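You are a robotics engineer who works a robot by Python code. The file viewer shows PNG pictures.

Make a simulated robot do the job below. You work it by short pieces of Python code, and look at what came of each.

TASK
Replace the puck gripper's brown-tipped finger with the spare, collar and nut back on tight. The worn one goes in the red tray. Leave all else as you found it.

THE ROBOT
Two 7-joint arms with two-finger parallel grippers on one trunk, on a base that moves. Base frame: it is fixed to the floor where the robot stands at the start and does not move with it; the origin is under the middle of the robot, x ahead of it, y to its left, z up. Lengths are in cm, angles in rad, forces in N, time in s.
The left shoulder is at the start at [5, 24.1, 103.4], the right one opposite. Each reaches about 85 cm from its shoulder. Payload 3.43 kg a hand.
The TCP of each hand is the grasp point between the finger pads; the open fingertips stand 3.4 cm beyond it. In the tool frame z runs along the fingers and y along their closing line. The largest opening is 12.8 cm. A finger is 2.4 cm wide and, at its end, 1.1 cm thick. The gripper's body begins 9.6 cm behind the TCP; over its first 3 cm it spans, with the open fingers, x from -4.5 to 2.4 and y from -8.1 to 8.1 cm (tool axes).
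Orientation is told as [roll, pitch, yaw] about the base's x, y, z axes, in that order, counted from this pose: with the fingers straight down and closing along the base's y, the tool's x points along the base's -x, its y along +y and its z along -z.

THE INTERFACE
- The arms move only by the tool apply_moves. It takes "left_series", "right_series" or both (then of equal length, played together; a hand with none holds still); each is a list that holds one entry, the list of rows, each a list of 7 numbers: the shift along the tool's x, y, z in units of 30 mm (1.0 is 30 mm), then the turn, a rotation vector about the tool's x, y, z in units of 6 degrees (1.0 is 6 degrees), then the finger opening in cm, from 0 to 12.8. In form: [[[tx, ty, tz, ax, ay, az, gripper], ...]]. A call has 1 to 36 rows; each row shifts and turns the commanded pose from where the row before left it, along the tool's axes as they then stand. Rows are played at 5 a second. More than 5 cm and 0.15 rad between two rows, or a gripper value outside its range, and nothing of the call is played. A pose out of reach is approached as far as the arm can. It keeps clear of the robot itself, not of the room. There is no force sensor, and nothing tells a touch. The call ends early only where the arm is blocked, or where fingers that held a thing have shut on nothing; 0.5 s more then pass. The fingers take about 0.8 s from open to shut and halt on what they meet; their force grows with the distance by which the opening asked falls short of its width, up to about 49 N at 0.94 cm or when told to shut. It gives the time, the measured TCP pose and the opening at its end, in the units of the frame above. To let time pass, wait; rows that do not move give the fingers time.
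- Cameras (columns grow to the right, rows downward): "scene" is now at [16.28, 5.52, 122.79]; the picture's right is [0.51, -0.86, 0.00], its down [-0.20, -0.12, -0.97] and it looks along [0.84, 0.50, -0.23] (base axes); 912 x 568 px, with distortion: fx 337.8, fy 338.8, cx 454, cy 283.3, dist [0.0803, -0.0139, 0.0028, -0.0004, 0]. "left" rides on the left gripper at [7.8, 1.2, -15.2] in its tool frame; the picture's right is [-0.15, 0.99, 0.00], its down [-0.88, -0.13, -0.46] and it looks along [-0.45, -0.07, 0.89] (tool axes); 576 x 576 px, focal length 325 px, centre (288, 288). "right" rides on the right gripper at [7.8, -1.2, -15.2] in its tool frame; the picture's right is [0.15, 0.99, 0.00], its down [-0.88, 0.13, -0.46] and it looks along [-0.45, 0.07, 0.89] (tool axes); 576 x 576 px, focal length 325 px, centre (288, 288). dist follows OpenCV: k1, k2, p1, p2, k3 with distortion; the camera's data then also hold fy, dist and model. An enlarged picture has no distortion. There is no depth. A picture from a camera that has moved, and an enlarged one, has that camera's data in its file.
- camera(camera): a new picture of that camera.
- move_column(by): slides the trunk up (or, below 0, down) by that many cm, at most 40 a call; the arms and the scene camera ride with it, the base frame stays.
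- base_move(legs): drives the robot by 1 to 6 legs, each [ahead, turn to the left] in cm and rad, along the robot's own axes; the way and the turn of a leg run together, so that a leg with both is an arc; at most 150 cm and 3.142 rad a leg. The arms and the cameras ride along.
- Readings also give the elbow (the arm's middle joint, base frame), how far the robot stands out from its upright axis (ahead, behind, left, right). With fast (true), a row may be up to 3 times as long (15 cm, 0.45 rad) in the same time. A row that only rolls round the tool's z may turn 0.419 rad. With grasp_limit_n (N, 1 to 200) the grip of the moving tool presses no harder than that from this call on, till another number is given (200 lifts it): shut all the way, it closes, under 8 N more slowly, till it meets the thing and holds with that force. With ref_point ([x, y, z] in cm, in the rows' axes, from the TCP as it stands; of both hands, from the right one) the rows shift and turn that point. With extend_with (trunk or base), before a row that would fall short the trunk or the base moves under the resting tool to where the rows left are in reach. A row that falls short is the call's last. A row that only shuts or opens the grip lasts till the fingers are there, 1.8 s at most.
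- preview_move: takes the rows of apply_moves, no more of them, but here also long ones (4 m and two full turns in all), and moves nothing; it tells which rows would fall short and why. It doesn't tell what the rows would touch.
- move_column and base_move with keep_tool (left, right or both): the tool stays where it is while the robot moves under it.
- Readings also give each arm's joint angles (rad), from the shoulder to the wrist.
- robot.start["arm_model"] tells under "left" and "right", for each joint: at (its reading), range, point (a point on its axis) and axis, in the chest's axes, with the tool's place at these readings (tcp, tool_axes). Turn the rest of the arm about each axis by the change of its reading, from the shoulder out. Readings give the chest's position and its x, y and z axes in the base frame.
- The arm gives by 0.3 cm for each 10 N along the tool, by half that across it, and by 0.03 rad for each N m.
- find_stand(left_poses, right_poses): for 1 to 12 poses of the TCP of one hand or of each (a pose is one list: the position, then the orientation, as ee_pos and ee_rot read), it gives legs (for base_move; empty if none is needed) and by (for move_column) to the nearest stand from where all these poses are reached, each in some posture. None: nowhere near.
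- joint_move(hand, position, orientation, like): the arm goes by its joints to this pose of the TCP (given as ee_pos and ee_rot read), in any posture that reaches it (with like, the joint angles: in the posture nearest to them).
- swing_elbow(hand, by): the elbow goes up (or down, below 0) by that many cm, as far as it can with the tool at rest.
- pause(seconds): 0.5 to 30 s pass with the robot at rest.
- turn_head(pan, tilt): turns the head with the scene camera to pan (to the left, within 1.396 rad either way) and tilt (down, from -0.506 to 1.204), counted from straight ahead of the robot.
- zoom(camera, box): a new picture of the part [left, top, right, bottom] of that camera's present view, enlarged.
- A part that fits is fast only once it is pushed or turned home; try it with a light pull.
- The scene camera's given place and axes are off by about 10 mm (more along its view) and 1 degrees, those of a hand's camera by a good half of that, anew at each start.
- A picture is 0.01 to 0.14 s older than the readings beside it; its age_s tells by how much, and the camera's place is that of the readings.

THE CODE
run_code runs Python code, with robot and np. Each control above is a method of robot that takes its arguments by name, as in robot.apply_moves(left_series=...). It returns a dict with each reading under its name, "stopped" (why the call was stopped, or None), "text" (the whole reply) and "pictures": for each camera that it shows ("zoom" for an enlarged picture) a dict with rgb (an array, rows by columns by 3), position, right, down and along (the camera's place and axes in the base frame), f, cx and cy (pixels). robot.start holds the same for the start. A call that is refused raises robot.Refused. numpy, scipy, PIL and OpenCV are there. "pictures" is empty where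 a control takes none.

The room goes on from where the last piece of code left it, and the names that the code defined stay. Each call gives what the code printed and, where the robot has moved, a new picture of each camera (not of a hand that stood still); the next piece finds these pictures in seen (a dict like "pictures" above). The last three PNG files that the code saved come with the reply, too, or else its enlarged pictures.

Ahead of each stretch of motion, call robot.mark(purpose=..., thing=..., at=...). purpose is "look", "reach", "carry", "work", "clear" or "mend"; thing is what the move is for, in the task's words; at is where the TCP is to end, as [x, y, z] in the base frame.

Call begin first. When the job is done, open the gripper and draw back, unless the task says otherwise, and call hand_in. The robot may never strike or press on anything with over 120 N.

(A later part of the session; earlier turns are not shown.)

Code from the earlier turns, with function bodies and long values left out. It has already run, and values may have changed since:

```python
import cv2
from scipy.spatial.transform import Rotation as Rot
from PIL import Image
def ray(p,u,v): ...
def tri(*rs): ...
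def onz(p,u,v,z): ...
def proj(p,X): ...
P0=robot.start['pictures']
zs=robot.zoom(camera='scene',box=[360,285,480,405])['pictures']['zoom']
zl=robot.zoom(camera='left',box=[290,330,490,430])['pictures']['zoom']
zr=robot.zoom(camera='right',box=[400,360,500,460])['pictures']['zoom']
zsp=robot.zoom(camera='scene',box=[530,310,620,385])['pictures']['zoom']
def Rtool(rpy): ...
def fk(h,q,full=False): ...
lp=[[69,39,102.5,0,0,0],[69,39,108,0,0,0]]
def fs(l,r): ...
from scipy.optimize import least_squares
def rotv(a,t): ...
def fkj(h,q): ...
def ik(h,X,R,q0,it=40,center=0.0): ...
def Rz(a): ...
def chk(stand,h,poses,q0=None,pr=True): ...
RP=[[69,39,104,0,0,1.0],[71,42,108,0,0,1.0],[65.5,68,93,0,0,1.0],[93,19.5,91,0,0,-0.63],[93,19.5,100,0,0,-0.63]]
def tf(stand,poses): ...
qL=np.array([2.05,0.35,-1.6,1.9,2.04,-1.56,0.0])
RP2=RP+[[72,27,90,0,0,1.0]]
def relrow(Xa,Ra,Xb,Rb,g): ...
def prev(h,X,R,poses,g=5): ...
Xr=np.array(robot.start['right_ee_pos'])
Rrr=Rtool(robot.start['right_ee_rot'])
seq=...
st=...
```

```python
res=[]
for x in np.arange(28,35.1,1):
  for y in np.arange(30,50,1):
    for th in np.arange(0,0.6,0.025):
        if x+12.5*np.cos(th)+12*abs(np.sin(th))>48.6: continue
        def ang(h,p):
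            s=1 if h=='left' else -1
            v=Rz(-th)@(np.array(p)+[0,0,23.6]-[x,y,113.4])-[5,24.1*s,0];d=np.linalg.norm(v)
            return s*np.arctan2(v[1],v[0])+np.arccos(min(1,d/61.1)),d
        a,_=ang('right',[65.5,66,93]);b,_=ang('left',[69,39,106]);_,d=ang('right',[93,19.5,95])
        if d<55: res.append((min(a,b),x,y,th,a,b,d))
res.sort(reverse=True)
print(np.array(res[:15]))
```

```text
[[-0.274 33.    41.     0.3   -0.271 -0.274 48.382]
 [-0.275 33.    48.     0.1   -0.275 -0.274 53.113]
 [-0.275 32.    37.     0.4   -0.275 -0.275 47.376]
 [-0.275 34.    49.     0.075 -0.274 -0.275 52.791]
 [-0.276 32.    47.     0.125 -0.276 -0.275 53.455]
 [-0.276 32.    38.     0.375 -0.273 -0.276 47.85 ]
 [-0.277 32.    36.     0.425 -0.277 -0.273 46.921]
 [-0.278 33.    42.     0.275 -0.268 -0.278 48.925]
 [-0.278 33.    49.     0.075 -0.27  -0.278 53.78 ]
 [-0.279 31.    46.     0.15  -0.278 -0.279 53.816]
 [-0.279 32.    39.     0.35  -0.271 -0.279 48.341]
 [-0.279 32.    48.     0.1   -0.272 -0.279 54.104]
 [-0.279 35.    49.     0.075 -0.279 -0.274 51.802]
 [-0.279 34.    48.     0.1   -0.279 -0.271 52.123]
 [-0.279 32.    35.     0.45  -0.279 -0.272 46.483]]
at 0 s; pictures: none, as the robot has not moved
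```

```python
def drive(legs,s=(0,0,0)):
    x,y,t=s
    for a,w in legs:
        if abs(w)<1e-9: x+=a*np.cos(t);y+=a*np.sin(t)
        else: x+=a/w*(np.sin(t+w)-np.sin(t));y-=a/w*(np.cos(t+w)-np.cos(t))
        t+=w
    return np.array([x,y,t])
goal=np.array([32,40,0.28])
f=lambda p:[[10,p[0]],[p[1],0],[10,goal[2]-p[0]]]
s=least_squares(lambda p:drive(f(p))-goal,[1,30]);legs=[[float(a),float(b)] for a,b in f(s.x)];print(legs)
robot.mark(purpose='reach',thing='puck gripper',at=[60,52.5,125.8])
r=robot.move_column(by=8)
r=robot.base_move(legs=legs);print(r['text'])
r=robot.turn_head(pan=-0.2,tilt=0.75);print(r['text'])
```

```text
[[10.0, 1.0639382258530725], [33.280718862881656, 0.0], [10.0, -0.7839382258530725]]
time_s: 8.6
left_ee_pos: [51.15, 86.3, 121.56]
left_ee_rot: [0.001, 0.0, 0.286]
left_grip_width: 12.82
left_joint angles: [0.045, 2.3, 0.469, 1.585, 2.377, -1.948, 0.342]
left_elbow: [23.48, 86.39, 132.42]
right_ee_pos: [59.02, 52.8, 125.83]
right_ee_rot: [0.0, 0.001, 0.286]
right_grip_width: 12.8
right_joint angles: [2.449, -0.019, -1.393, 1.117, -0.771, 2.011, -1.733]
right_elbow: [60.67, 26.41, 135.26]
trunk travel left (down, up): [-28.5, 11.7]
robot x, y, heading: [31.33, 39.76, 0.291]
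stands out: [36.5, 28.0, 53.8, 29.2]
chest position: [31.4, 40.0, 111.43]
chest axes: [[0.9595, 0.2817, 0.0002], [-0.2817, 0.9595, -0.0004], [-0.0003, 0.0003, 1.0]]
head pan, tilt: [0.538, 0.23]
time_s: 10.4
left_ee_pos: [51.3, 86.22, 121.69]
left_ee_rot: [0.001, 0.0, 0.285]
left_grip_width: 12.82
left_joint angles: [0.045, 2.3, 0.469, 1.585, 2.377, -1.948, 0.342]
left_elbow: [23.48, 86.39, 132.42]
right_ee_pos: [59.18, 52.7, 125.93]
right_ee_rot: [0.0, 0.001, 0.284]
right_grip_width: 12.8
right_joint angles: [2.449, -0.017, -1.393, 1.119, -0.771, 2.011, -1.733]
right_elbow: [60.77, 26.17, 135.42]
trunk travel left (down, up): [-28.5, 11.7]
robot x, y, heading: [31.34, 39.77, 0.289]
stands out: [36.6, 28.0, 53.7, 29.3]
chest position: [31.44, 39.98, 111.43]
chest axes: [[0.9596, 0.2813, 0.0], [-0.2813, 0.9596, 0.0], [0.0, 0.0, 1.0]]
head pan, tilt: [-0.199, 0.752]
at 10 s; pictures: scene, right, left
```

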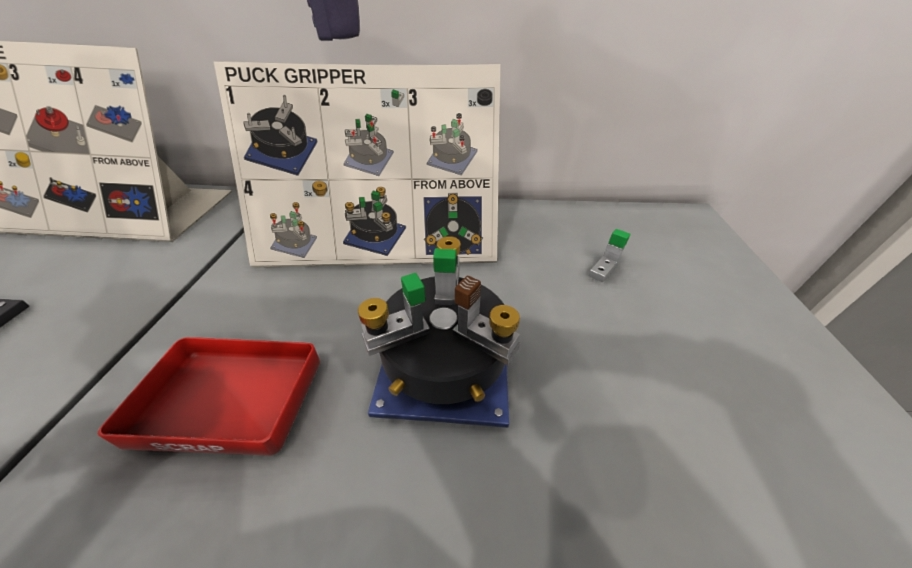

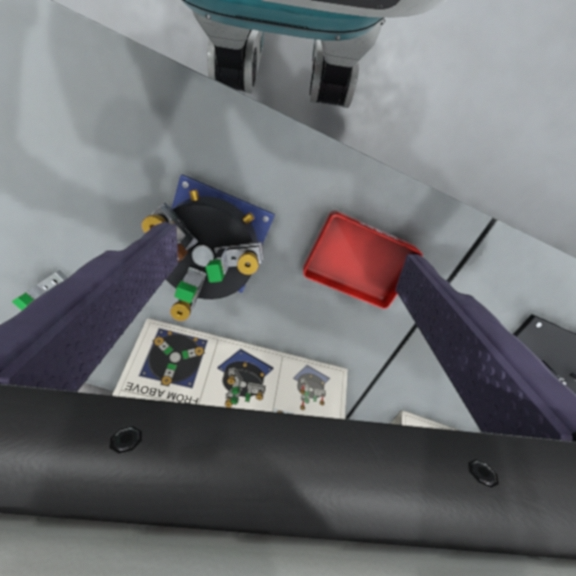

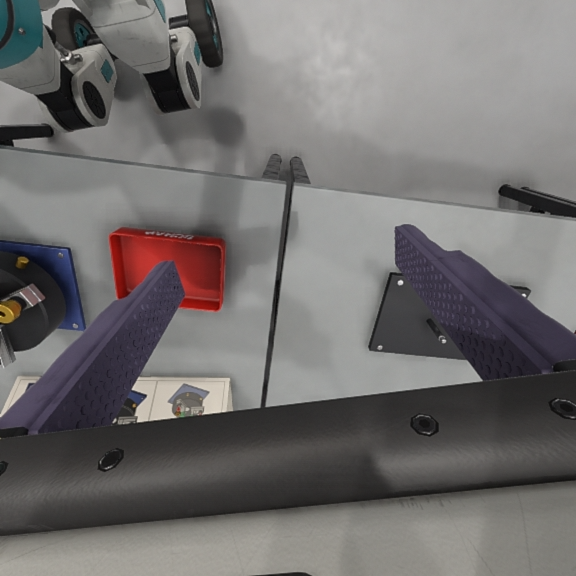

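```python
st1=r;P1=dict(seen)
def Z(cam,box,name=None):
    rr=robot.zoom(camera=cam,box=[int(round(b)) for b in box]);p=rr['pictures']['zoom']
    if name: Image.fromarray(p['rgb']).save(name)
    return p
c1=Z('scene',[215,55,415,185]);c2=Z('scene',[330,80,520,270]);pk1=Z('scene',[340,230,540,435])
print({a:b for a,b in pk1.items() if a!='rgb'},pk1['rgb'].shape)
```

```text
{'position': array([ 47.44,  42.83, 125.35]), 'right': array([ 0.086, -0.996,  0.   ]), 'down': array([-0.68 , -0.058, -0.731]), 'along': array([ 0.728,  0.062, -0.683]), 'f': 957.8, 'cx': 494.6, 'cy': 150.4, 'age_s': 0.042} (572, 912, 3)
at 10 s; pictures: 072_zoom.png, 073_zoom.png, 074_zoom.png
```

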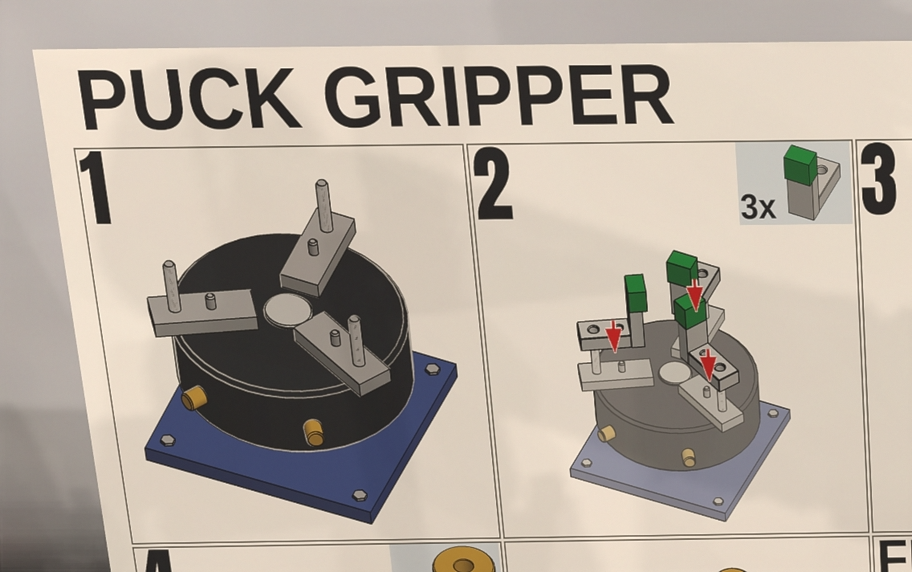

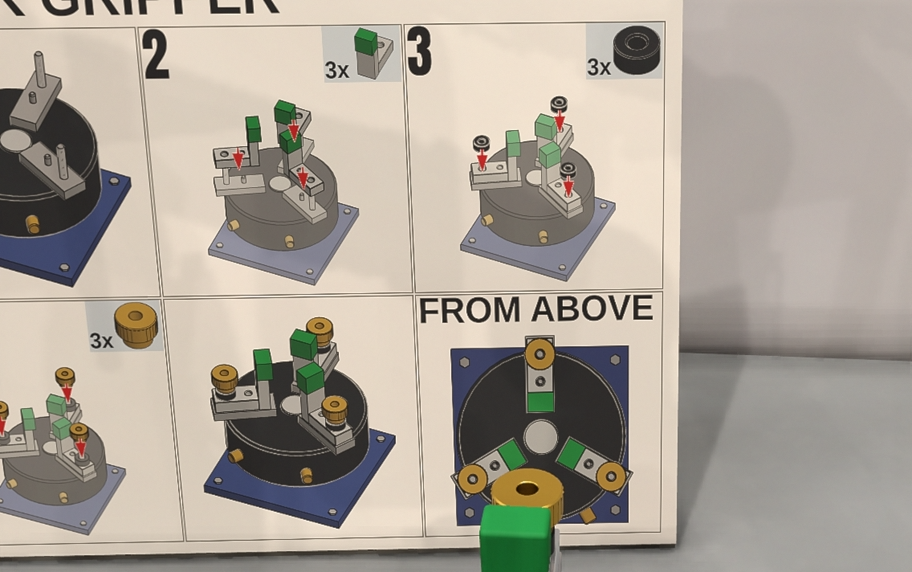

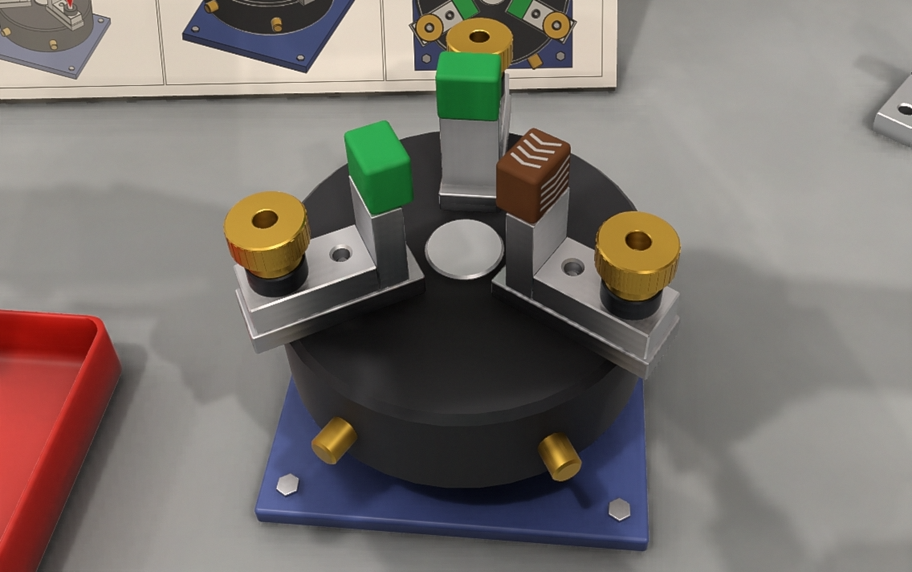

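```python
a1=Z('scene',[440,270,530,365]);a2=Z('scene',[350,268,450,360]);a3=Z('right',[135,170,285,325])
a4=Z('scene',[570,220,650,290])
for i,p in enumerate([a1,a2,a3]): Image.fromarray(p['rgb']).save(f'v{i}.png');print(p['f'],p['cx'],p['cy'],p['position'])
```

```text
2050.3 268.5 80.3 [ 47.44  42.83 125.35]
2115.7 791.6 95.3 [ 47.44  42.83 125.35]
1209.3 577.9 438.5 [ 52.05  49.43 141.02]
at 10 s; pictures: v0.png, v1.png, v2.png
```

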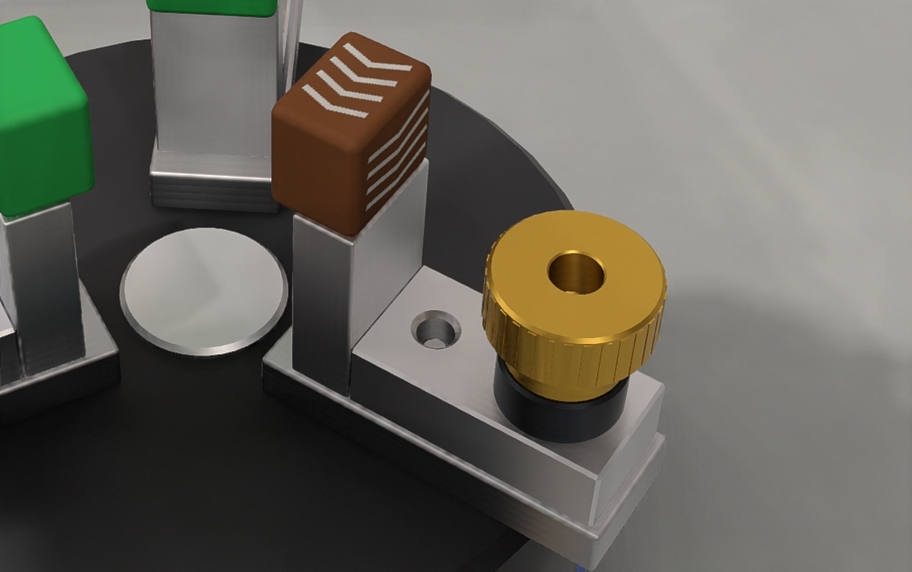

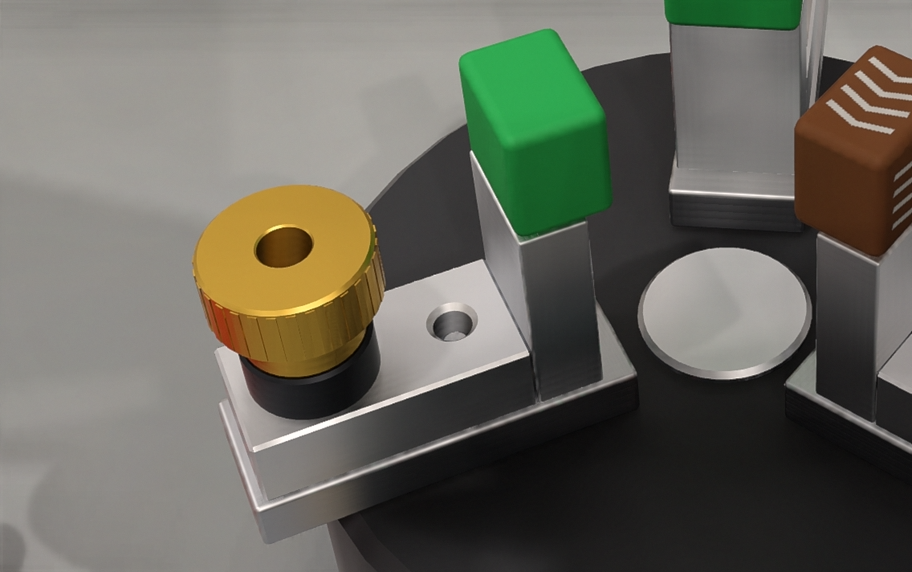

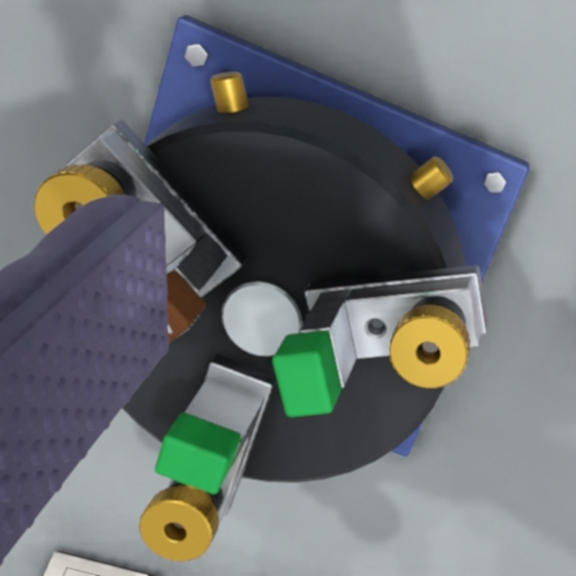

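```python
a5=Z('left',[0,230,130,370]);a6=Z('scene',[420,190,490,262])
for i,p in enumerate([a4,a5,a6]): Image.fromarray(p['rgb']).save(f'w{i}.png');print(p['f'],p['cx'],p['cy'],p['position'])
```

```text
2795.1 -811.3 517.7 [ 47.44  42.83 125.35]
1338.8 1184.9 238.6 [ 43.42  85.38 136.83]
2702.3 448.0 741.6 [ 47.44  42.83 125.35]
at 10 s; pictures: w0.png, w1.png, w2.png
```

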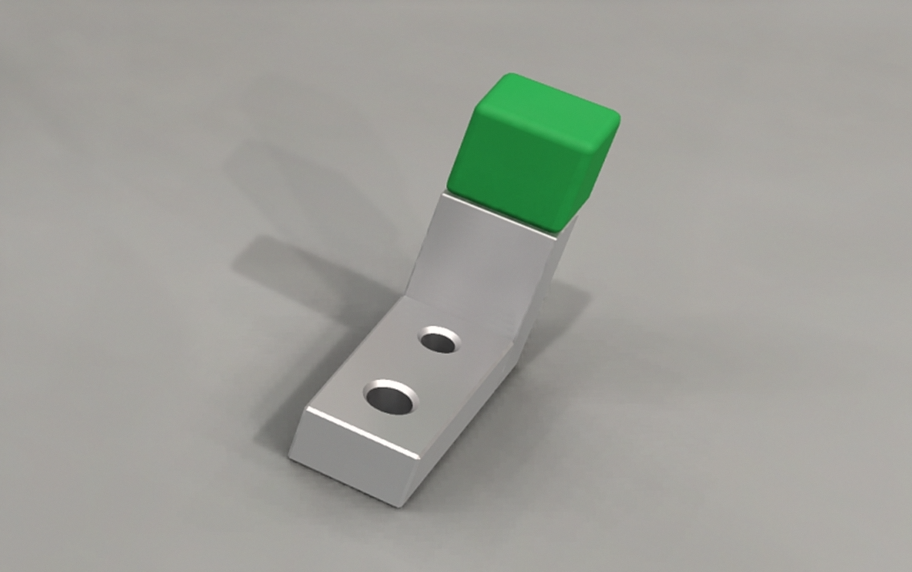

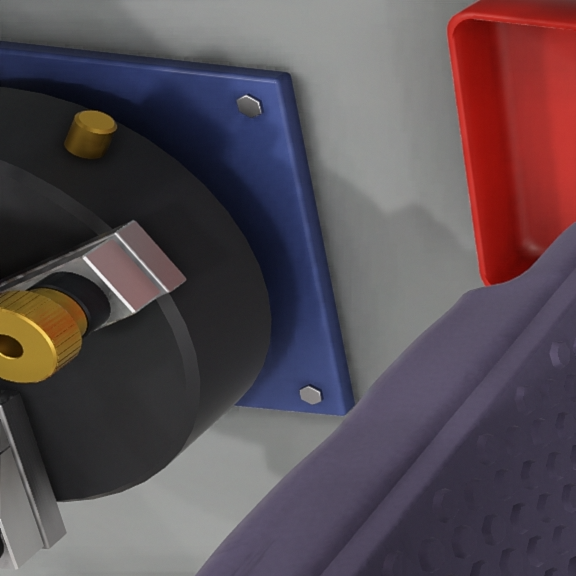

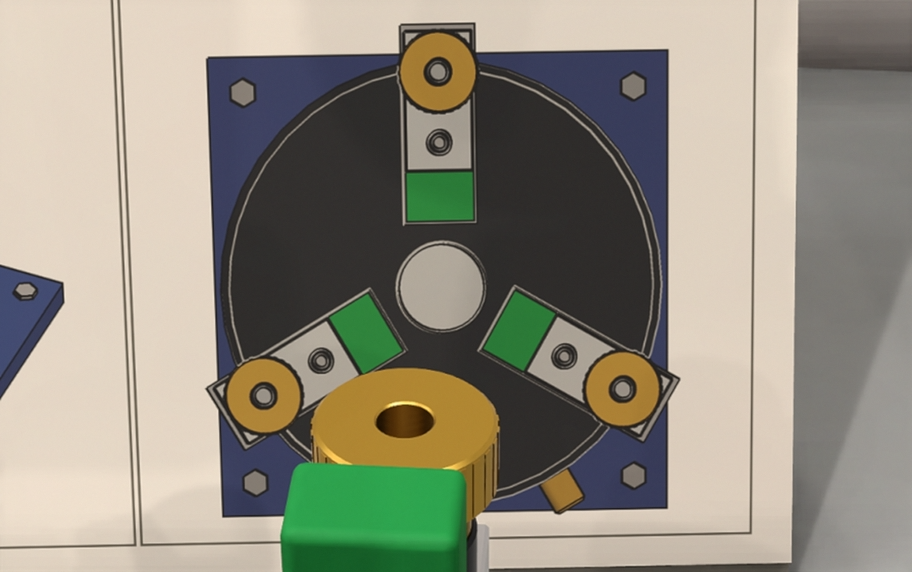

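```python
OBS=[]  # (cam, stationkey, pic, name, u, v, sigma_px_at_f325)
def add(cam,key,p,sig=0.25,**pts):
    q={a:b for a,b in p.items() if a!='rgb'}
    for n,(u,v) in pts.items(): OBS.append((cam,key,q,n,u,v,sig))
add('scene',0,zs,N1=(326,135),N0=(573,185),BFL=(285,427.5),BFR=(543,510.5),D1=(383,200))
add('left',0,zl,BFR=(75,343),BFL=(305,315.5));add('right',0,zr,BFR=(239,273))
add('scene',0,zsp,SH=(362,376),SD=(424,362))
add('scene',1,pk1,BFL=(288,484),BFR=(619,509))
add('scene',1,a1,N0=(576.5,272),D0=(436,329),C=(204,288));add('scene',1,a2,N1=(284,246),D1=(452,322))
add('right',1,a3,BFR=(196,55),BFL=(495,182),N1=(428,352),N2=(174.5,532),C=(261,319),D1=(376,326))
add('scene',1,a4,SH=(391,396),SD=(439,339));add('left',1,a5,BFL=(248,105),BBL=(310,395),N1=(7,346));add('scene',1,a6,N2=(405,420))
def model(m):
    cx,cy,a,rn,zn,rd,zd,zc,b,zb,sx,sy,sz,sa=m;M={}
    for i,o in enumerate([-2*np.pi/3,2*np.pi/3,0]):
        u=np.array([np.cos(a+o),np.sin(a+o),0]);M[f'N{i}']=np.array([cx,cy,zn])+rn*u;M[f'D{i}']=np.array([cx,cy,zd])+rd*u;M[f'H{i}']=np.array([cx,cy,zd])+rn*u
    M['C']=np.array([cx,cy,zc])
    for n,(i,j) in dict(BFL=(-1,1),BFR=(-1,-1),BBL=(1,1),BBR=(1,-1)).items(): M[n]=np.array([cx,cy,zb])+Rz(a)@[i*b,j*b,0]
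    M['SH']=np.array([sx,sy,sz]);M['SD']=M['SH']-(rn-rd)*np.array([np.cos(sa),np.sin(sa),0])
    return M
m0=np.array([73,45.5,0,7.5,100.3,5,97,95,6.75,87.6,91,21,87.7,2.5])
def camR(p):
    R=np.array([p['right'],p['down'],p['along']]).T;U,_,V=np.linalg.svd(R);return U@V
def corr(p,e,n=None):
    R=camR(p);o=p['position']+R@e[:3];R=R@Rot.from_rotvec(e[3:6]).as_matrix()
    if n is not None: o=o+n[:3];R=Rot.from_rotvec(n[3:]).as_matrix()@R
    q=dict(p);q.update(position=o,right=R[:,0],down=R[:,1],along=R[:,2]);return q
CAMS=['scene','left','right']
def BA(pr=True):
    global MP,M,CE,CN
    keys=sorted({(o[0],o[1]) for o in OBS},key=str)
    def un(x): return x[:14],{c:x[14+6*i:20+6*i] for i,c in enumerate(CAMS)},{k:x[32+6*i:38+6*i] for i,k in enumerate(keys)}
    def f(x):
        m,ce,cn=un(x);M=model(m);r=[]
        for c,k,p,n,u,v,s in OBS: r+=list((proj(corr(p,ce[c],cn[(c,k)]),M[n])-[u,v])*325/p['f']/s)
        for c in CAMS: k=1 if c=='scene' else .6;r+=list(ce[c]/(np.array([.6,.6,1,.012,.012,.012])*k))
        for k in keys: r+=list(cn[k]/np.array([.06,.06,.06,.0012,.0012,.0012]))
        return np.array(r)
    s=least_squares(f,np.r_[m0,np.zeros(18+6*len(keys))],x_scale='jac');MP,CE,CN=un(s.x);M=model(MP)
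    sd=np.sqrt(np.diag(np.linalg.inv(s.jac.T@s.jac)))
    if pr:
        print('cost',s.cost,len(OBS));print(MP);print(sd[:14]);print(CE)
        print([(o[0],o[1],o[3],s.fun[2*i:2*i+2].round(1)) for i,o in enumerate(OBS) if np.abs(s.fun[2*i:2*i+2]).max()>1.5])
BA();print(M)
```

```text
cost 12.574160795741047 29
[ 74.287  45.35    0.007   7.426 100.321   5.019  97.306  95.157   6.817  87.539  93.736  21.354  87.794   2.518]
[0.195 0.242 0.002 0.028 0.276 0.023 0.277 0.28  0.019 0.275 0.259 0.248 0.29  0.022]
{'scene': array([ 1.094, -0.182,  1.314,  0.004, -0.002,  0.001]), 'left': array([ 0.01 , -0.088,  0.325, -0.005,  0.003,  0.011]), 'right': array([ 0.181,  0.311,  0.824, -0.004, -0.012,  0.009])}
[]
{'N0': array([ 70.619,  38.894, 100.321]), 'D0': array([71.808, 40.987, 97.306]), 'H0': array([70.619, 38.894, 97.306]), 'N1': array([ 70.53 ,  51.755, 100.321]), 'D1': array([71.748, 49.679, 97.306]), 'H1': array([70.53 , 51.755, 97.306]), 'N2': array([ 81.713,  45.402, 100.321]), 'D2': array([79.306, 45.385, 97.306]), 'H2': array([81.713, 45.402, 97.306]), 'C': array([74.287, 45.35 , 95.157]), 'BFL': array([67.423, 52.119, 87.539]), 'BFR': array([67.518, 38.486, 87.539]), 'BBL': array([81.057, 52.214, 87.539]), 'BBR': array([81.151, 38.581, 87.539]), 'SH': array([93.736, 21.354, 87.794]), 'SD': array([95.69 , 19.949, 87.794])}
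at 10 s; pictures: none, as the robot has not moved
```

```python
def cp(cam,key,p): return corr(p,CE[cam],CN.get((cam,key)))
q=cp('scene',1,a1);aw=MP[2]-2*np.pi/3;Rw=Rz(aw);H=M['H0']
for n,(u,v) in dict(a=(598,476),b=(663,385),c=(353,351),d=(424,267)).items(): print(n,Rw.T@(onz(q,u,v,H[2])-H))
def onplane(p,u,v,P,n):
    o,d=ray(p,u,v);return o+d*((P-o)@n)/(d@n)
for n,(u,v) in dict(botout=(593,522),botin=(293,364),upr_top_out=(354,239),upr_top_in=(294,214),captop_out=(361,148),captop_in=(272,110),capbot_in=(272,198)).items(): print(n,Rw.T@(onplane(q,u,v,H-1.1*Rw[:,1],Rw[:,1])-H))
def circ(c,r,n=48,R=np.eye(3)):
    t=np.linspace(0,2*np.pi,n+1);return c+(np.c_[r*np.cos(t),r*np.sin(t),0*t])@R.T
def draw(p,polys,name,k=1,crop=None,dots=True):
    im=np.ascontiguousarray(p['rgb']).copy()
    if k!=1: im=cv2.resize(im,None,fx=k,fy=k,interpolation=cv2.INTER_CUBIC)
    for P in polys:
        uv=(proj(p,np.array(P))*k-0.5)*16
        if len(P)>12 and dots:
            for a in uv: cv2.circle(im,tuple(int(b) for b in a),14,(0,255,255),-1,cv2.LINE_AA,4)
        else: cv2.polylines(im,[uv.astype(np.int32)],False,(255,0,255),1,cv2.LINE_AA,4)
    if crop: im=im[crop[1]*k:crop[3]*k,crop[0]*k:crop[2]*k]
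    Image.fromarray(im).save(name)
ez=np.array([0,0,1.])
def stack(H): return [circ(H,1.0),circ(H+ez,1.0),circ(H+2*ez,1.3),circ(H+3*ez,1.3),circ(H+3*ez,.4)]
draw(q,stack(H),'v0.png',3,(450,180,700,470));draw(cp('scene',0,zs),stack(M['H1']),'v1.png',5,(280,80,460,270))
```

```text
a [ 1.349 -1.159  0.   ]
b [1.375 1.121 0.   ]
c [-3.332 -1.213  0.   ]
d [-3.333  1.12   0.   ]
botout [ 1.382 -1.1   -1.312]
botin [-4.638 -1.1   -1.366]
upr_top_out [-3.466 -1.1    2.635]
upr_top_in [-4.645 -1.1    2.522]
captop_out [-3.402 -1.1    4.759]
captop_in [-5.085 -1.1    4.669]
capbot_in [-5.088 -1.1    2.644]
at 10 s; pictures: v0.png, v1.png
```

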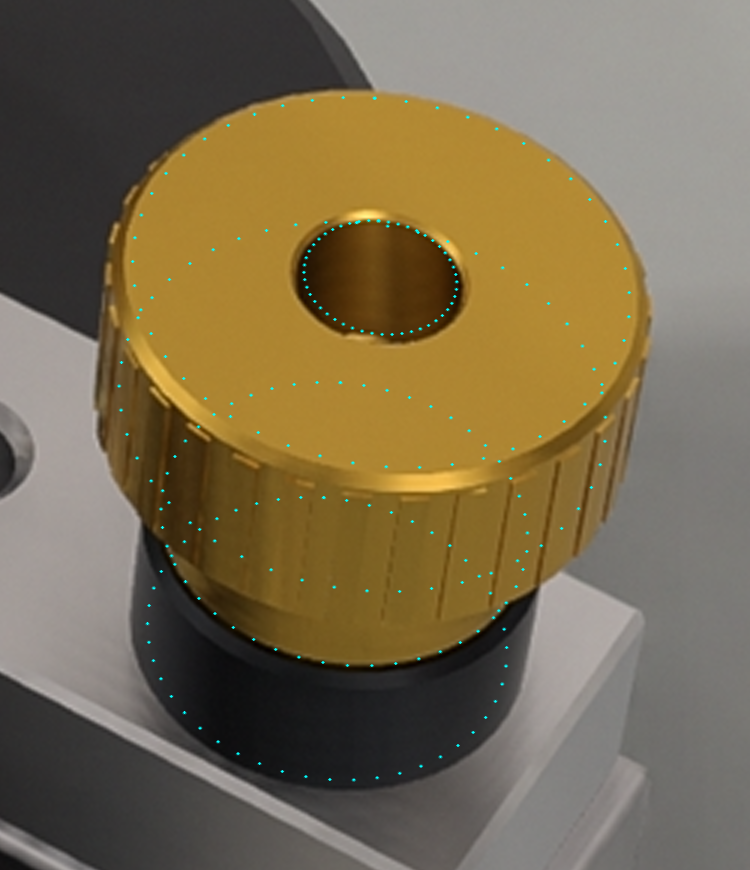

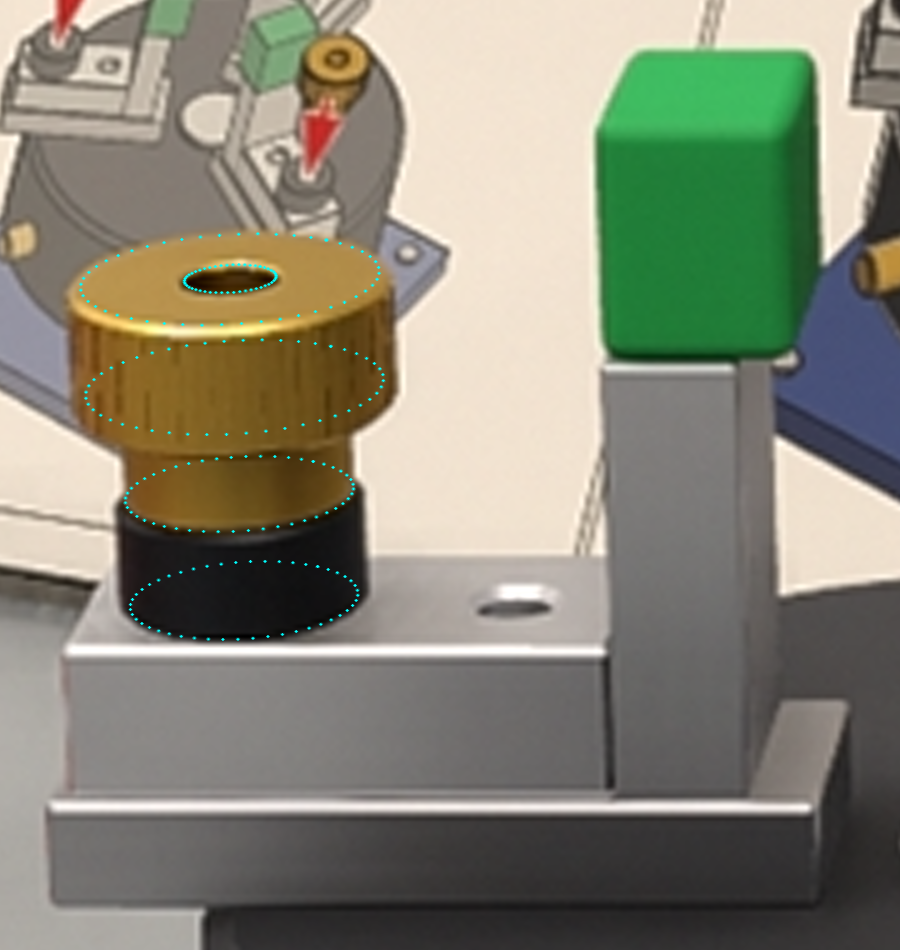

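```python
fl0=[Z('left',[125,240,205,320]),Z('left',[375,210,455,290])];fr0=[Z('right',[120,205,200,285]),Z('right',[380,240,460,320])]
def toolcam(h,p,st):
    X=np.array(st[h+'_ee_pos']);R=Rtool(st[h+'_ee_rot']);return R.T@(p['position']-X),R.T@camR(p)
for h,p in (('left',fl0[0]),('right',fr0[0])):
    print(toolcam(h,p,st1));print(toolcam(h,P0[h],robot.start))
TC={h:toolcam(h,P0[h],robot.start) for h in ('left','right')}
def intool(h,p,e=None):
    o,R=TC[h];q=dict(p);q.update(position=o,right=R[:,0],down=R[:,1],along=R[:,2]);return corr(q,CE[h] if e is None else e)
def fing(w):
    out=[]
    for s in (-1,1):
        y=s*w/2;y2=s*(w/2+1.1)
        out+=[[[1.2,y,-3],[1.2,y,3.4],[-1.2,y,3.4],[-1.2,y,-3]],[[1.2,y,3.4],[1.2,y2,3.4],[1.2,y2,0]]]
    return out
def side(names,out): Image.fromarray(np.hstack([np.array(Image.open(n)) for n in names])).save(out)
import os
for h,ps in (('left',fl0),('right',fr0)):
    for i,p in enumerate(ps): draw(intool(h,p),fing(12.8),f't{i}.png')
    side(['t0.png','t1.png'],h+'.png')
os.remove('t0.png');os.remove('t1.png')
```

```text
(array([  7.798,   1.425, -15.139]), array([[-0.145, -0.88 , -0.452],
       [ 0.989, -0.128, -0.069],
       [ 0.002, -0.457,  0.889]]))
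(array([  7.75 ,   1.341, -15.317]), array([[-0.147, -0.881, -0.451],
       [ 0.989, -0.13 , -0.069],
       [ 0.002, -0.456,  0.89 ]]))
(array([  7.776,  -1.141, -15.082]), array([[ 0.149, -0.881, -0.45 ],
       [ 0.989,  0.133,  0.068],
       [-0.   , -0.455,  0.891]]))
(array([  7.676,  -1.147, -15.087]), array([[ 0.146, -0.881, -0.45 ],
       [ 0.989,  0.13 ,  0.067],
       [-0.   , -0.455,  0.89 ]]))
at 10 s; pictures: left.png, right.png
```

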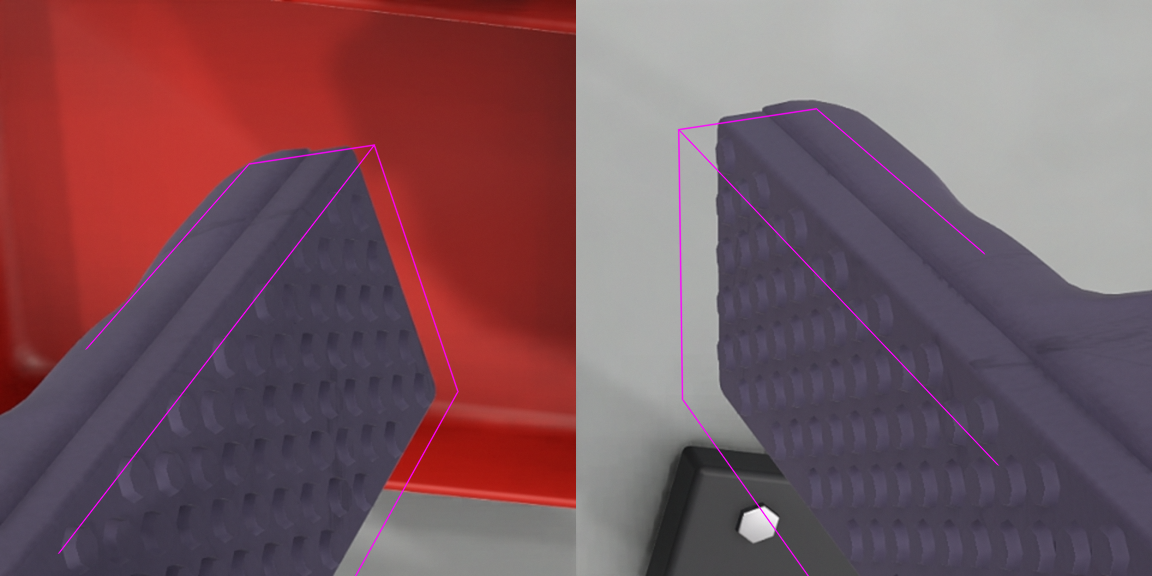

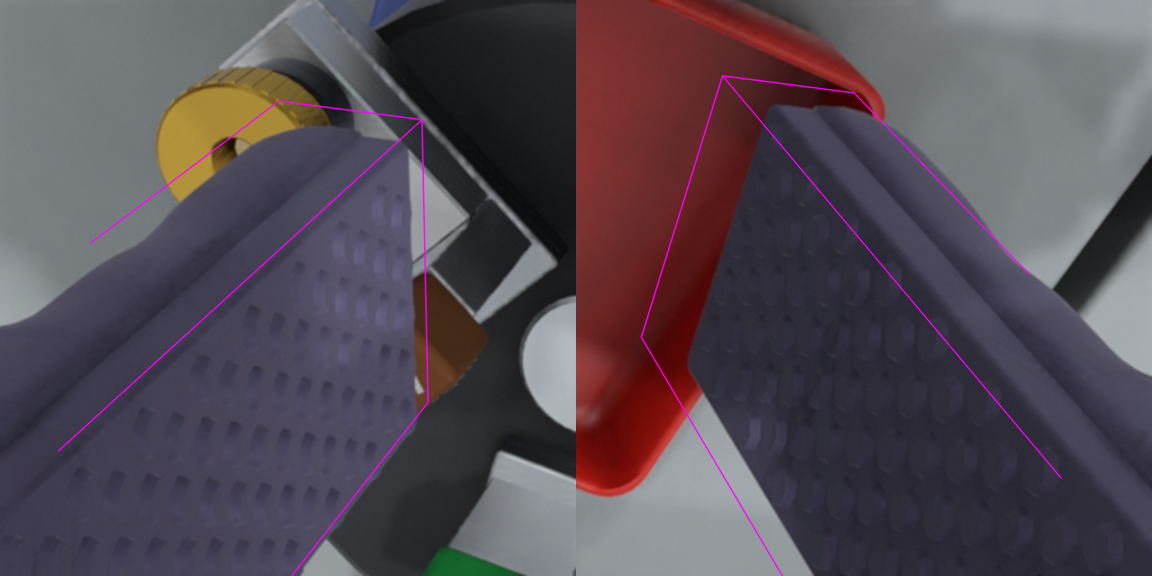

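```python
ST=st1
CMD={'left':[np.array([51.22,86.26,121.58]),np.array([0,0,0.285]),12.8],'right':[np.array([59.1,52.75,125.9]),np.array([0,0,0.285]),12.8]}
LOG=[]
def mkrows(h,pts):
    X,e,g=CMD[h];R=Rtool(e);rows=[]
    for Xb,eb,gb in pts:
        Rb=Rtool(eb);rows.append([round(float(a),6) for a in relrow(X,R,Xb,Rb,gb)]);X,R=np.array(Xb,float),Rb
    return rows
def plan(h,way,v=3.0,w=0.13,ease=True,smooth=0,start=None):
    """way: list of (X,rpy,g); polyline with rounded corners, eased at both ends"""
    s0=start or CMD[h]
    K=np.array([np.r_[s0[0],s0[1],s0[2]]]+[np.r_[a,b,c] for a,b,c in way],float)
    d=np.diff(K,axis=0);T=np.r_[0,np.cumsum(np.maximum(np.maximum(np.linalg.norm(d[:,:3],axis=1)/v,np.linalg.norm(d[:,3:6],axis=1)/w),1e-3))]
    n=int(np.ceil(T[-1]+(1.0 if ease and T[-1]>1 else 0)));sp=np.ones(n)
    if ease and n>2: sp[0]=sp[-1]=0.5
    s=np.cumsum(sp)/sp.sum()*T[-1]
    P=np.array([np.interp(np.r_[0,s],T,K[:,j]) for j in range(7)]).T
    for k in range(smooth): P[1:-1,:6]=0.25*P[:-2,:6]+0.5*P[1:-1,:6]+0.25*P[2:,:6]
    return [(p[:3],p[3:6],float(p[6])) for p in P[1:]]
def rep(r,hs):
    global ST;ST=r
    for h in hs:
        LOG.append((h,CMD[h][0].copy(),CMD[h][1].copy(),{k:v for k,v in r.items() if k!='pictures'}))
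        print(h,'t',r['time_s'],'stopped',r['stopped'],'pos',r[h+'_ee_pos'],'err',np.array(r[h+'_ee_pos'])-CMD[h][0],'rot',r[h+'_ee_rot'],'g',r[h+'_grip_width'],'q',r[h+'_joint angles'],'chest',r['chest position'])
def play(h,pts,**kw):
    r=robot.apply_moves(**{h+'_series':[mkrows(h,pts)]},**kw)
    CMD[h]=[np.array(pts[-1][0],float),np.array(pts[-1][1],float),pts[-1][2]];rep(r,[h])
    if r['stopped'] or 'short' in r['text']: print(r['text'])
    return r
def pv(h,pts): 
    t=robot.preview_move(**{h+'_series':[mkrows(h,pts)]})['text'];print(len(pts),t);return t.startswith('every row')
YW=aw+np.pi;print(YW)
pts=plan('right',[([64,35,124],[0,0,0.6],7),([71,13,113],[0,0,YW],3.6)],v=4.5,smooth=2);pv('right',pts)
CH=np.array([31.42,39.99,111.42]);TH=0.285
qq,e,el=ik('left',Rz(-TH)@(M['N0']+[0,0,8]-CH),Rz(-TH)@Rtool([0,0,-2.8]),np.r_[qL[:6],-1.6],center=0.2);print(qq,e,el)
q0=np.array(ST['left_joint angles'])
for s in np.linspace(0,1,9):
    X,R,J,P=fkj('left',q0+(qq-q0)*s);print(CH+Rz(TH)@X,Rz(TH)@R[:,2],CH+Rz(TH)@P[3])
```

```text
1.0541476235602816
11 right hand would fall short: row 1, 2, 3, 4, 5, 6, 7, 8, 9, 10, 11 (row 1: the arm would meet the robot's body; short by 2.8 cm and 0.052 rad; another posture of the arm reaches the last pose; with extend_with the robot looks for a place from which the rows are in reach)
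[ 2.175 -0.171 -1.622  1.197  2.181 -1.647 -1.709] 4.7475757596949503e-14 [29.915 16.874 17.082]
[ 51.277  86.192 121.574] [-0.001 -0.    -1.   ] [ 23.893  86.37  132.805]
[ 49.179  91.944 117.796] [ 0.214 -0.274 -0.938] [ 19.484  90.931 124.418]
[ 51.731  93.288 112.166] [ 0.338 -0.525 -0.782] [ 20.625  94.065 115.308]
[ 58.487  89.482 108.186] [ 0.32  -0.724 -0.611] [ 26.93   95.347 108.395]
[ 66.348  80.73  107.743] [ 0.175 -0.838 -0.517] [ 36.417  94.279 105.813]
[ 71.746  68.528 109.897] [-0.022 -0.831 -0.555] [ 46.214  90.476 108.175]
[ 73.091  55.56  111.817] [-0.166 -0.681 -0.713] [ 53.555  83.886 114.386]
[ 71.712  44.932 111.193] [-0.167 -0.389 -0.906] [ 56.692  74.946 122.087]
[ 70.619  38.894 108.321] [-0.  0. -1.] [ 55.384  64.594 128.502]
at 10 s; pictures: scene
```

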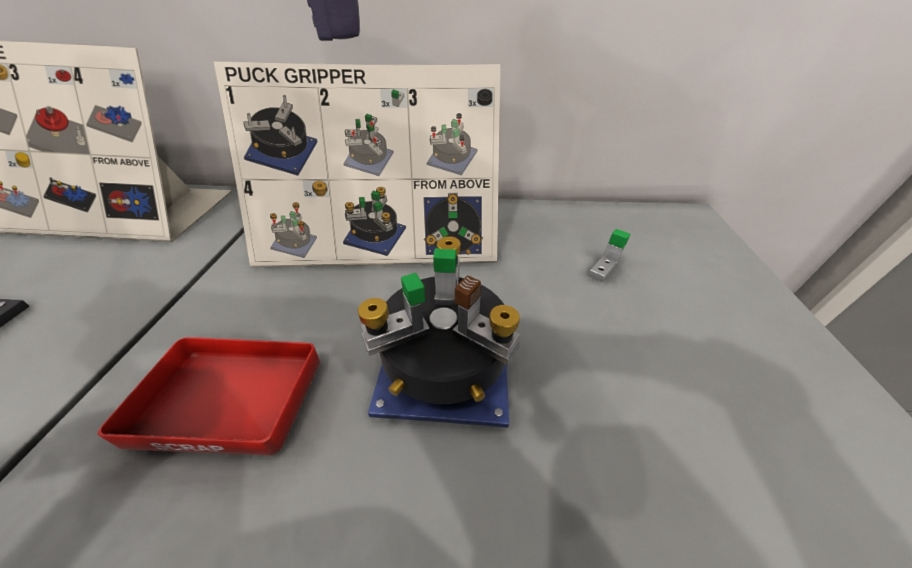

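```python
pts=plan('right',[([66,52,124],[0,0,0.3],11),([71,32,118],[0,0,0.6],7),([71,14,113],[0,0,YW],3.6)],v=4.5,smooth=2);pv('right',pts)
```

```text
12 right hand would fall short: row 12 (row 12: joint 6, 7 at its end (1 is at the shoulder); short by 3.1 cm and 0.07 rad; another posture of the arm reaches the last pose; with extend_with the robot looks for a place from which the rows are in reach)
at 10 s; pictures: scene
```

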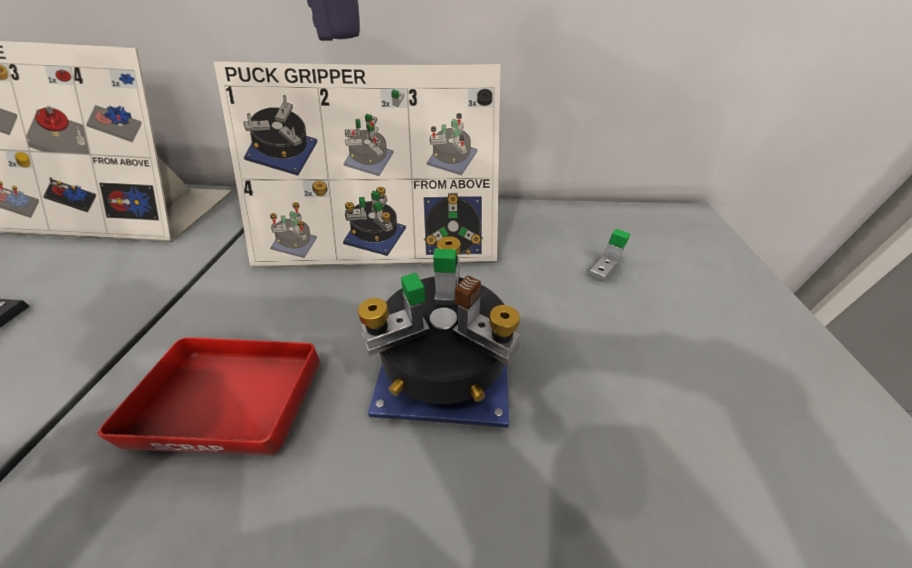

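```python
pts=plan('right',[([66,52,124],[0,0,0.3],11),([71,32,117],[0,0,0.5],7),([71,15,110],[0,0,0.7],3.6)],v=4.5,smooth=2);pv('right',pts)
ext=[([70.6,38.9,108],[0,0,YW],3.6),([70.6,38.9,100.8],[0,0,YW],3.6),([72.4,42,108],[0,0,YW],3.6)]
pv('right',pts+ext)
ext2=[([66,66,105],[0,0,YW],3.6),([66,66,91],[0,0,YW],3.6)]
pv('right',pts+ext+ext2)
S1=cp('scene',1,P1['scene']);R1=cp('right',1,P1['right']);L1=cp('left',1,P1['left'])
print(tri(ray(S1,270,443),ray(R1,332,212),ray(L1,108,234)),tri(ray(S1,318,343),ray(R1,303,271),ray(L1,118,299)),tri(ray(S1,180,338),ray(R1,387,307),ray(L1,222,310)))
```

```text
12 every row is in reach
15 every row is in reach
17 right hand would fall short: row 16 (row 16: the arm would meet the robot's body; short by 1.9 cm and 0.0 rad; another posture of the arm reaches the last pose; with extend_with the robot looks for a place from which the rows are in reach)
(array([61.699, 61.175, 89.702]), [0.06, 0.19, 0.23]) (array([73.072, 61.305, 89.677]), [0.5, 0.49, 0.15]) (array([73.089, 78.356, 89.582]), [0.24, 0.28, 0.1])
at 10 s; pictures: scene
```

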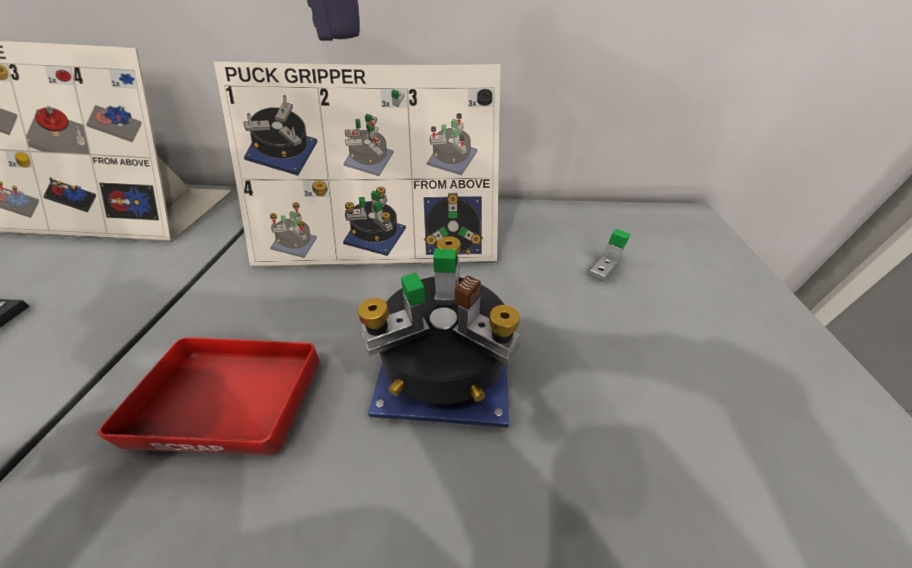

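```python
robot.mark(purpose='clear',thing='puck gripper',at=[71,15,110])
r=play('right',pts)
tgt=np.array([70.0,41.0,111.5]);yl=-2.8
qq,e,el=ik('left',Rz(-TH)@(tgt-CH),Rz(-TH)@Rtool([0,0,yl]),qq,center=0.2);print(qq,e)
robot.mark(purpose='reach',thing='nut',at=list(map(float,tgt)))
try:
    r=robot.joint_move(hand='left',position=list(map(float,tgt)),orientation=[0,0,yl],like=list(map(float,qq)))
    CMD['left']=[tgt,np.array([0,0,yl]),12.8];rep(r,['left']);print(r['text'])
except robot.Refused as ex: print('refused',ex)
```

```text
right t 13.4 stopped None pos [70.92, 15.06, 109.8] err [-0.08  0.06 -0.2 ] rot [0.001, -0.003, 0.701] g 3.61 q [2.553, 1.293, -1.888, 2.025, -1.033, 2.009, -2.744] chest [31.41, 40.04, 111.47]
[ 2.241 -0.113 -1.623  1.205  2.24  -1.688 -1.744] 1.6058772094586753e-13
refused it found no way there; nothing moved
at 13 s; pictures: scene, right
```

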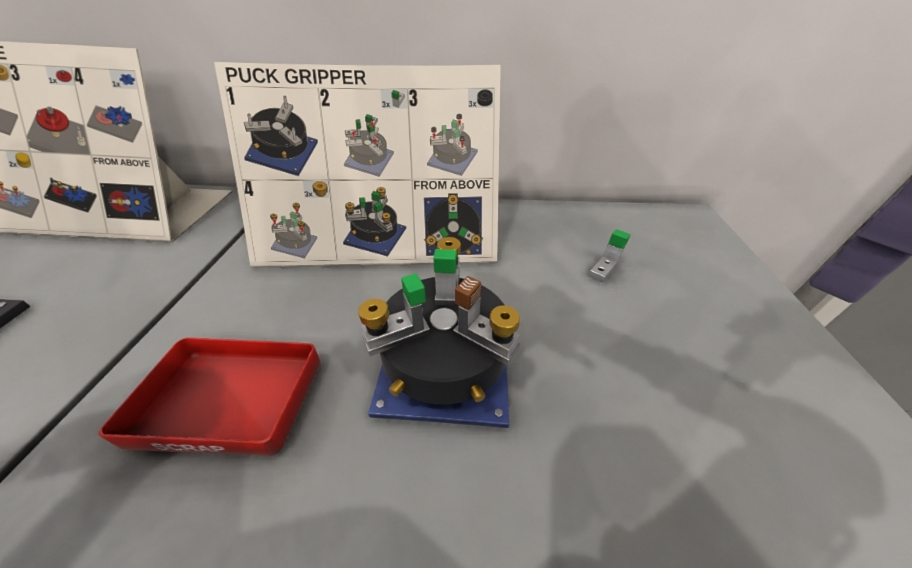

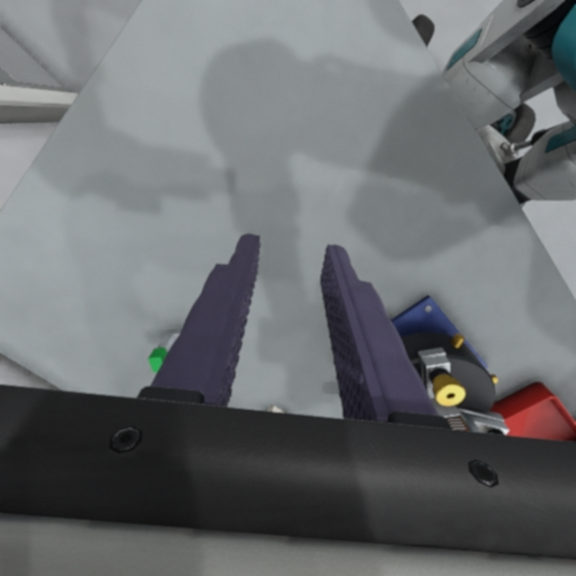

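```python
P2=dict(seen);st2=ST
for mid in ([62,70,116],[58,66,112],[64,80,116],[54,68,116]):
  for y2 in (-2.8,-2.1,0.3):
    pts=plan('left',[(mid,[0,0,(0.285+y2)/2],8),(tgt,[0,0,y2],4)],v=4.5,w=0.145,smooth=2);print(mid,y2,end=' ');pv('left',pts)
```

```text
[62, 70, 116] -2.8 23 left hand would fall short: row 14, 15, 16, 17, 18, 19, 20, 21, 22, 23 (row 14: joint 2 at its end (1 is at the shoulder); short by 0.4 cm and 0.017 rad; another posture of the arm reaches the last pose; with extend_with the robot looks for a place from which the rows are in reach)
[62, 70, 116] -2.1 18 left hand would fall short: row 11, 12, 13, 14, 15, 16, 17, 18 (row 11: joint 2 at its end (1 is at the shoulder); short by 0.7 cm and 0.035 rad; another posture of the arm reaches the last pose; with extend_with the robot looks for a place from which the rows are in reach)
[62, 70, 116] 0.3 13 left hand would fall short: row 7, 8, 9, 10, 11, 12, 13 (row 7: joint 2 at its end (1 is at the shoulder); short by 0.8 cm and 0.0 rad; another posture of the arm reaches the last pose; with extend_with the robot looks for a place from which the rows are in reach)
[58, 66, 112] -2.8 23 left hand would fall short: row 15, 16, 17, 18, 19, 20, 21, 22, 23 (row 15: joint 2 at its end (1 is at the shoulder); short by 2.6 cm and 0.14 rad; another posture of the arm reaches the last pose; with extend_with the robot looks for a place from which the rows are in reach)
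[58, 66, 112] -2.1 18 left hand would fall short: row 12, 13, 14, 15, 16, 17, 18 (row 12: joint 2 at its end (1 is at the shoulder); short by 3.5 cm and 0.14 rad; another posture of the arm reaches the last pose; with extend_with the robot looks for a place from which the rows are in reach)
[58, 66, 112] 0.3 13 left hand would fall short: row 8, 9, 10, 11, 12, 13 (row 8: joint 2 at its end (1 is at the shoulder); short by 2.3 cm and 0.0 rad; another posture of the arm reaches the last pose; with extend_with the robot looks for a place from which the rows are in reach)
[64, 80, 116] -2.8 23 left hand would fall short: row 16, 17, 18, 19, 20, 21, 22, 23 (row 16: joint 2 at its end (1 is at the shoulder); short by 1.9 cm and 0.07 rad; another posture of the arm reaches the last pose; with extend_with the robot looks for a place from which the rows are in reach)
[64, 80, 116] -2.1 19 left hand would fall short: row 13, 14, 15, 16, 17, 18, 19 (row 13: joint 2 at its end (1 is at the shoulder); short by 1.9 cm and 0.052 rad; another posture of the arm reaches the last pose; with extend_with the robot looks for a place from which the rows are in reach)
[64, 80, 116] 0.3 14 left hand would fall short: row 8, 9, 10, 11, 12, 13, 14 (row 8: joint 2 at its end (1 is at the shoulder); short by 2.1 cm and 0.0 rad; another posture of the arm reaches the last pose; with extend_with the robot looks for a place from which the rows are in reach)
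[54, 68, 116] -2.8 23 left hand would fall short: row 15, 16, 17, 18, 19, 20, 21, 22, 23 (row 15: joint 2 at its end (1 is at the shoulder); short by 0.7 cm and 0.035 rad; another posture of the arm reaches the last pose; with extend_with the robot looks for a place from which the rows are in reach)
[54, 68, 116] -2.1 18 left hand would fall short: row 12, 13, 14, 15, 16, 17, 18 (row 12: joint 2 at its end (1 is at the shoulder); short by 1.8 cm and 0.07 rad; another posture of the arm reaches the last pose; with extend_with the robot looks for a place from which the rows are in reach)
[54, 68, 116] 0.3 13 left hand would fall short: row 8, 9, 10, 11, 12, 13 (row 8: joint 2 at its end (1 is at the shoulder); short by 3.2 cm and 0.0 rad; another posture of the arm reaches the last pose; with extend_with the robot looks for a place from which the rows are in reach)
at 13 s; pictures: scene
```

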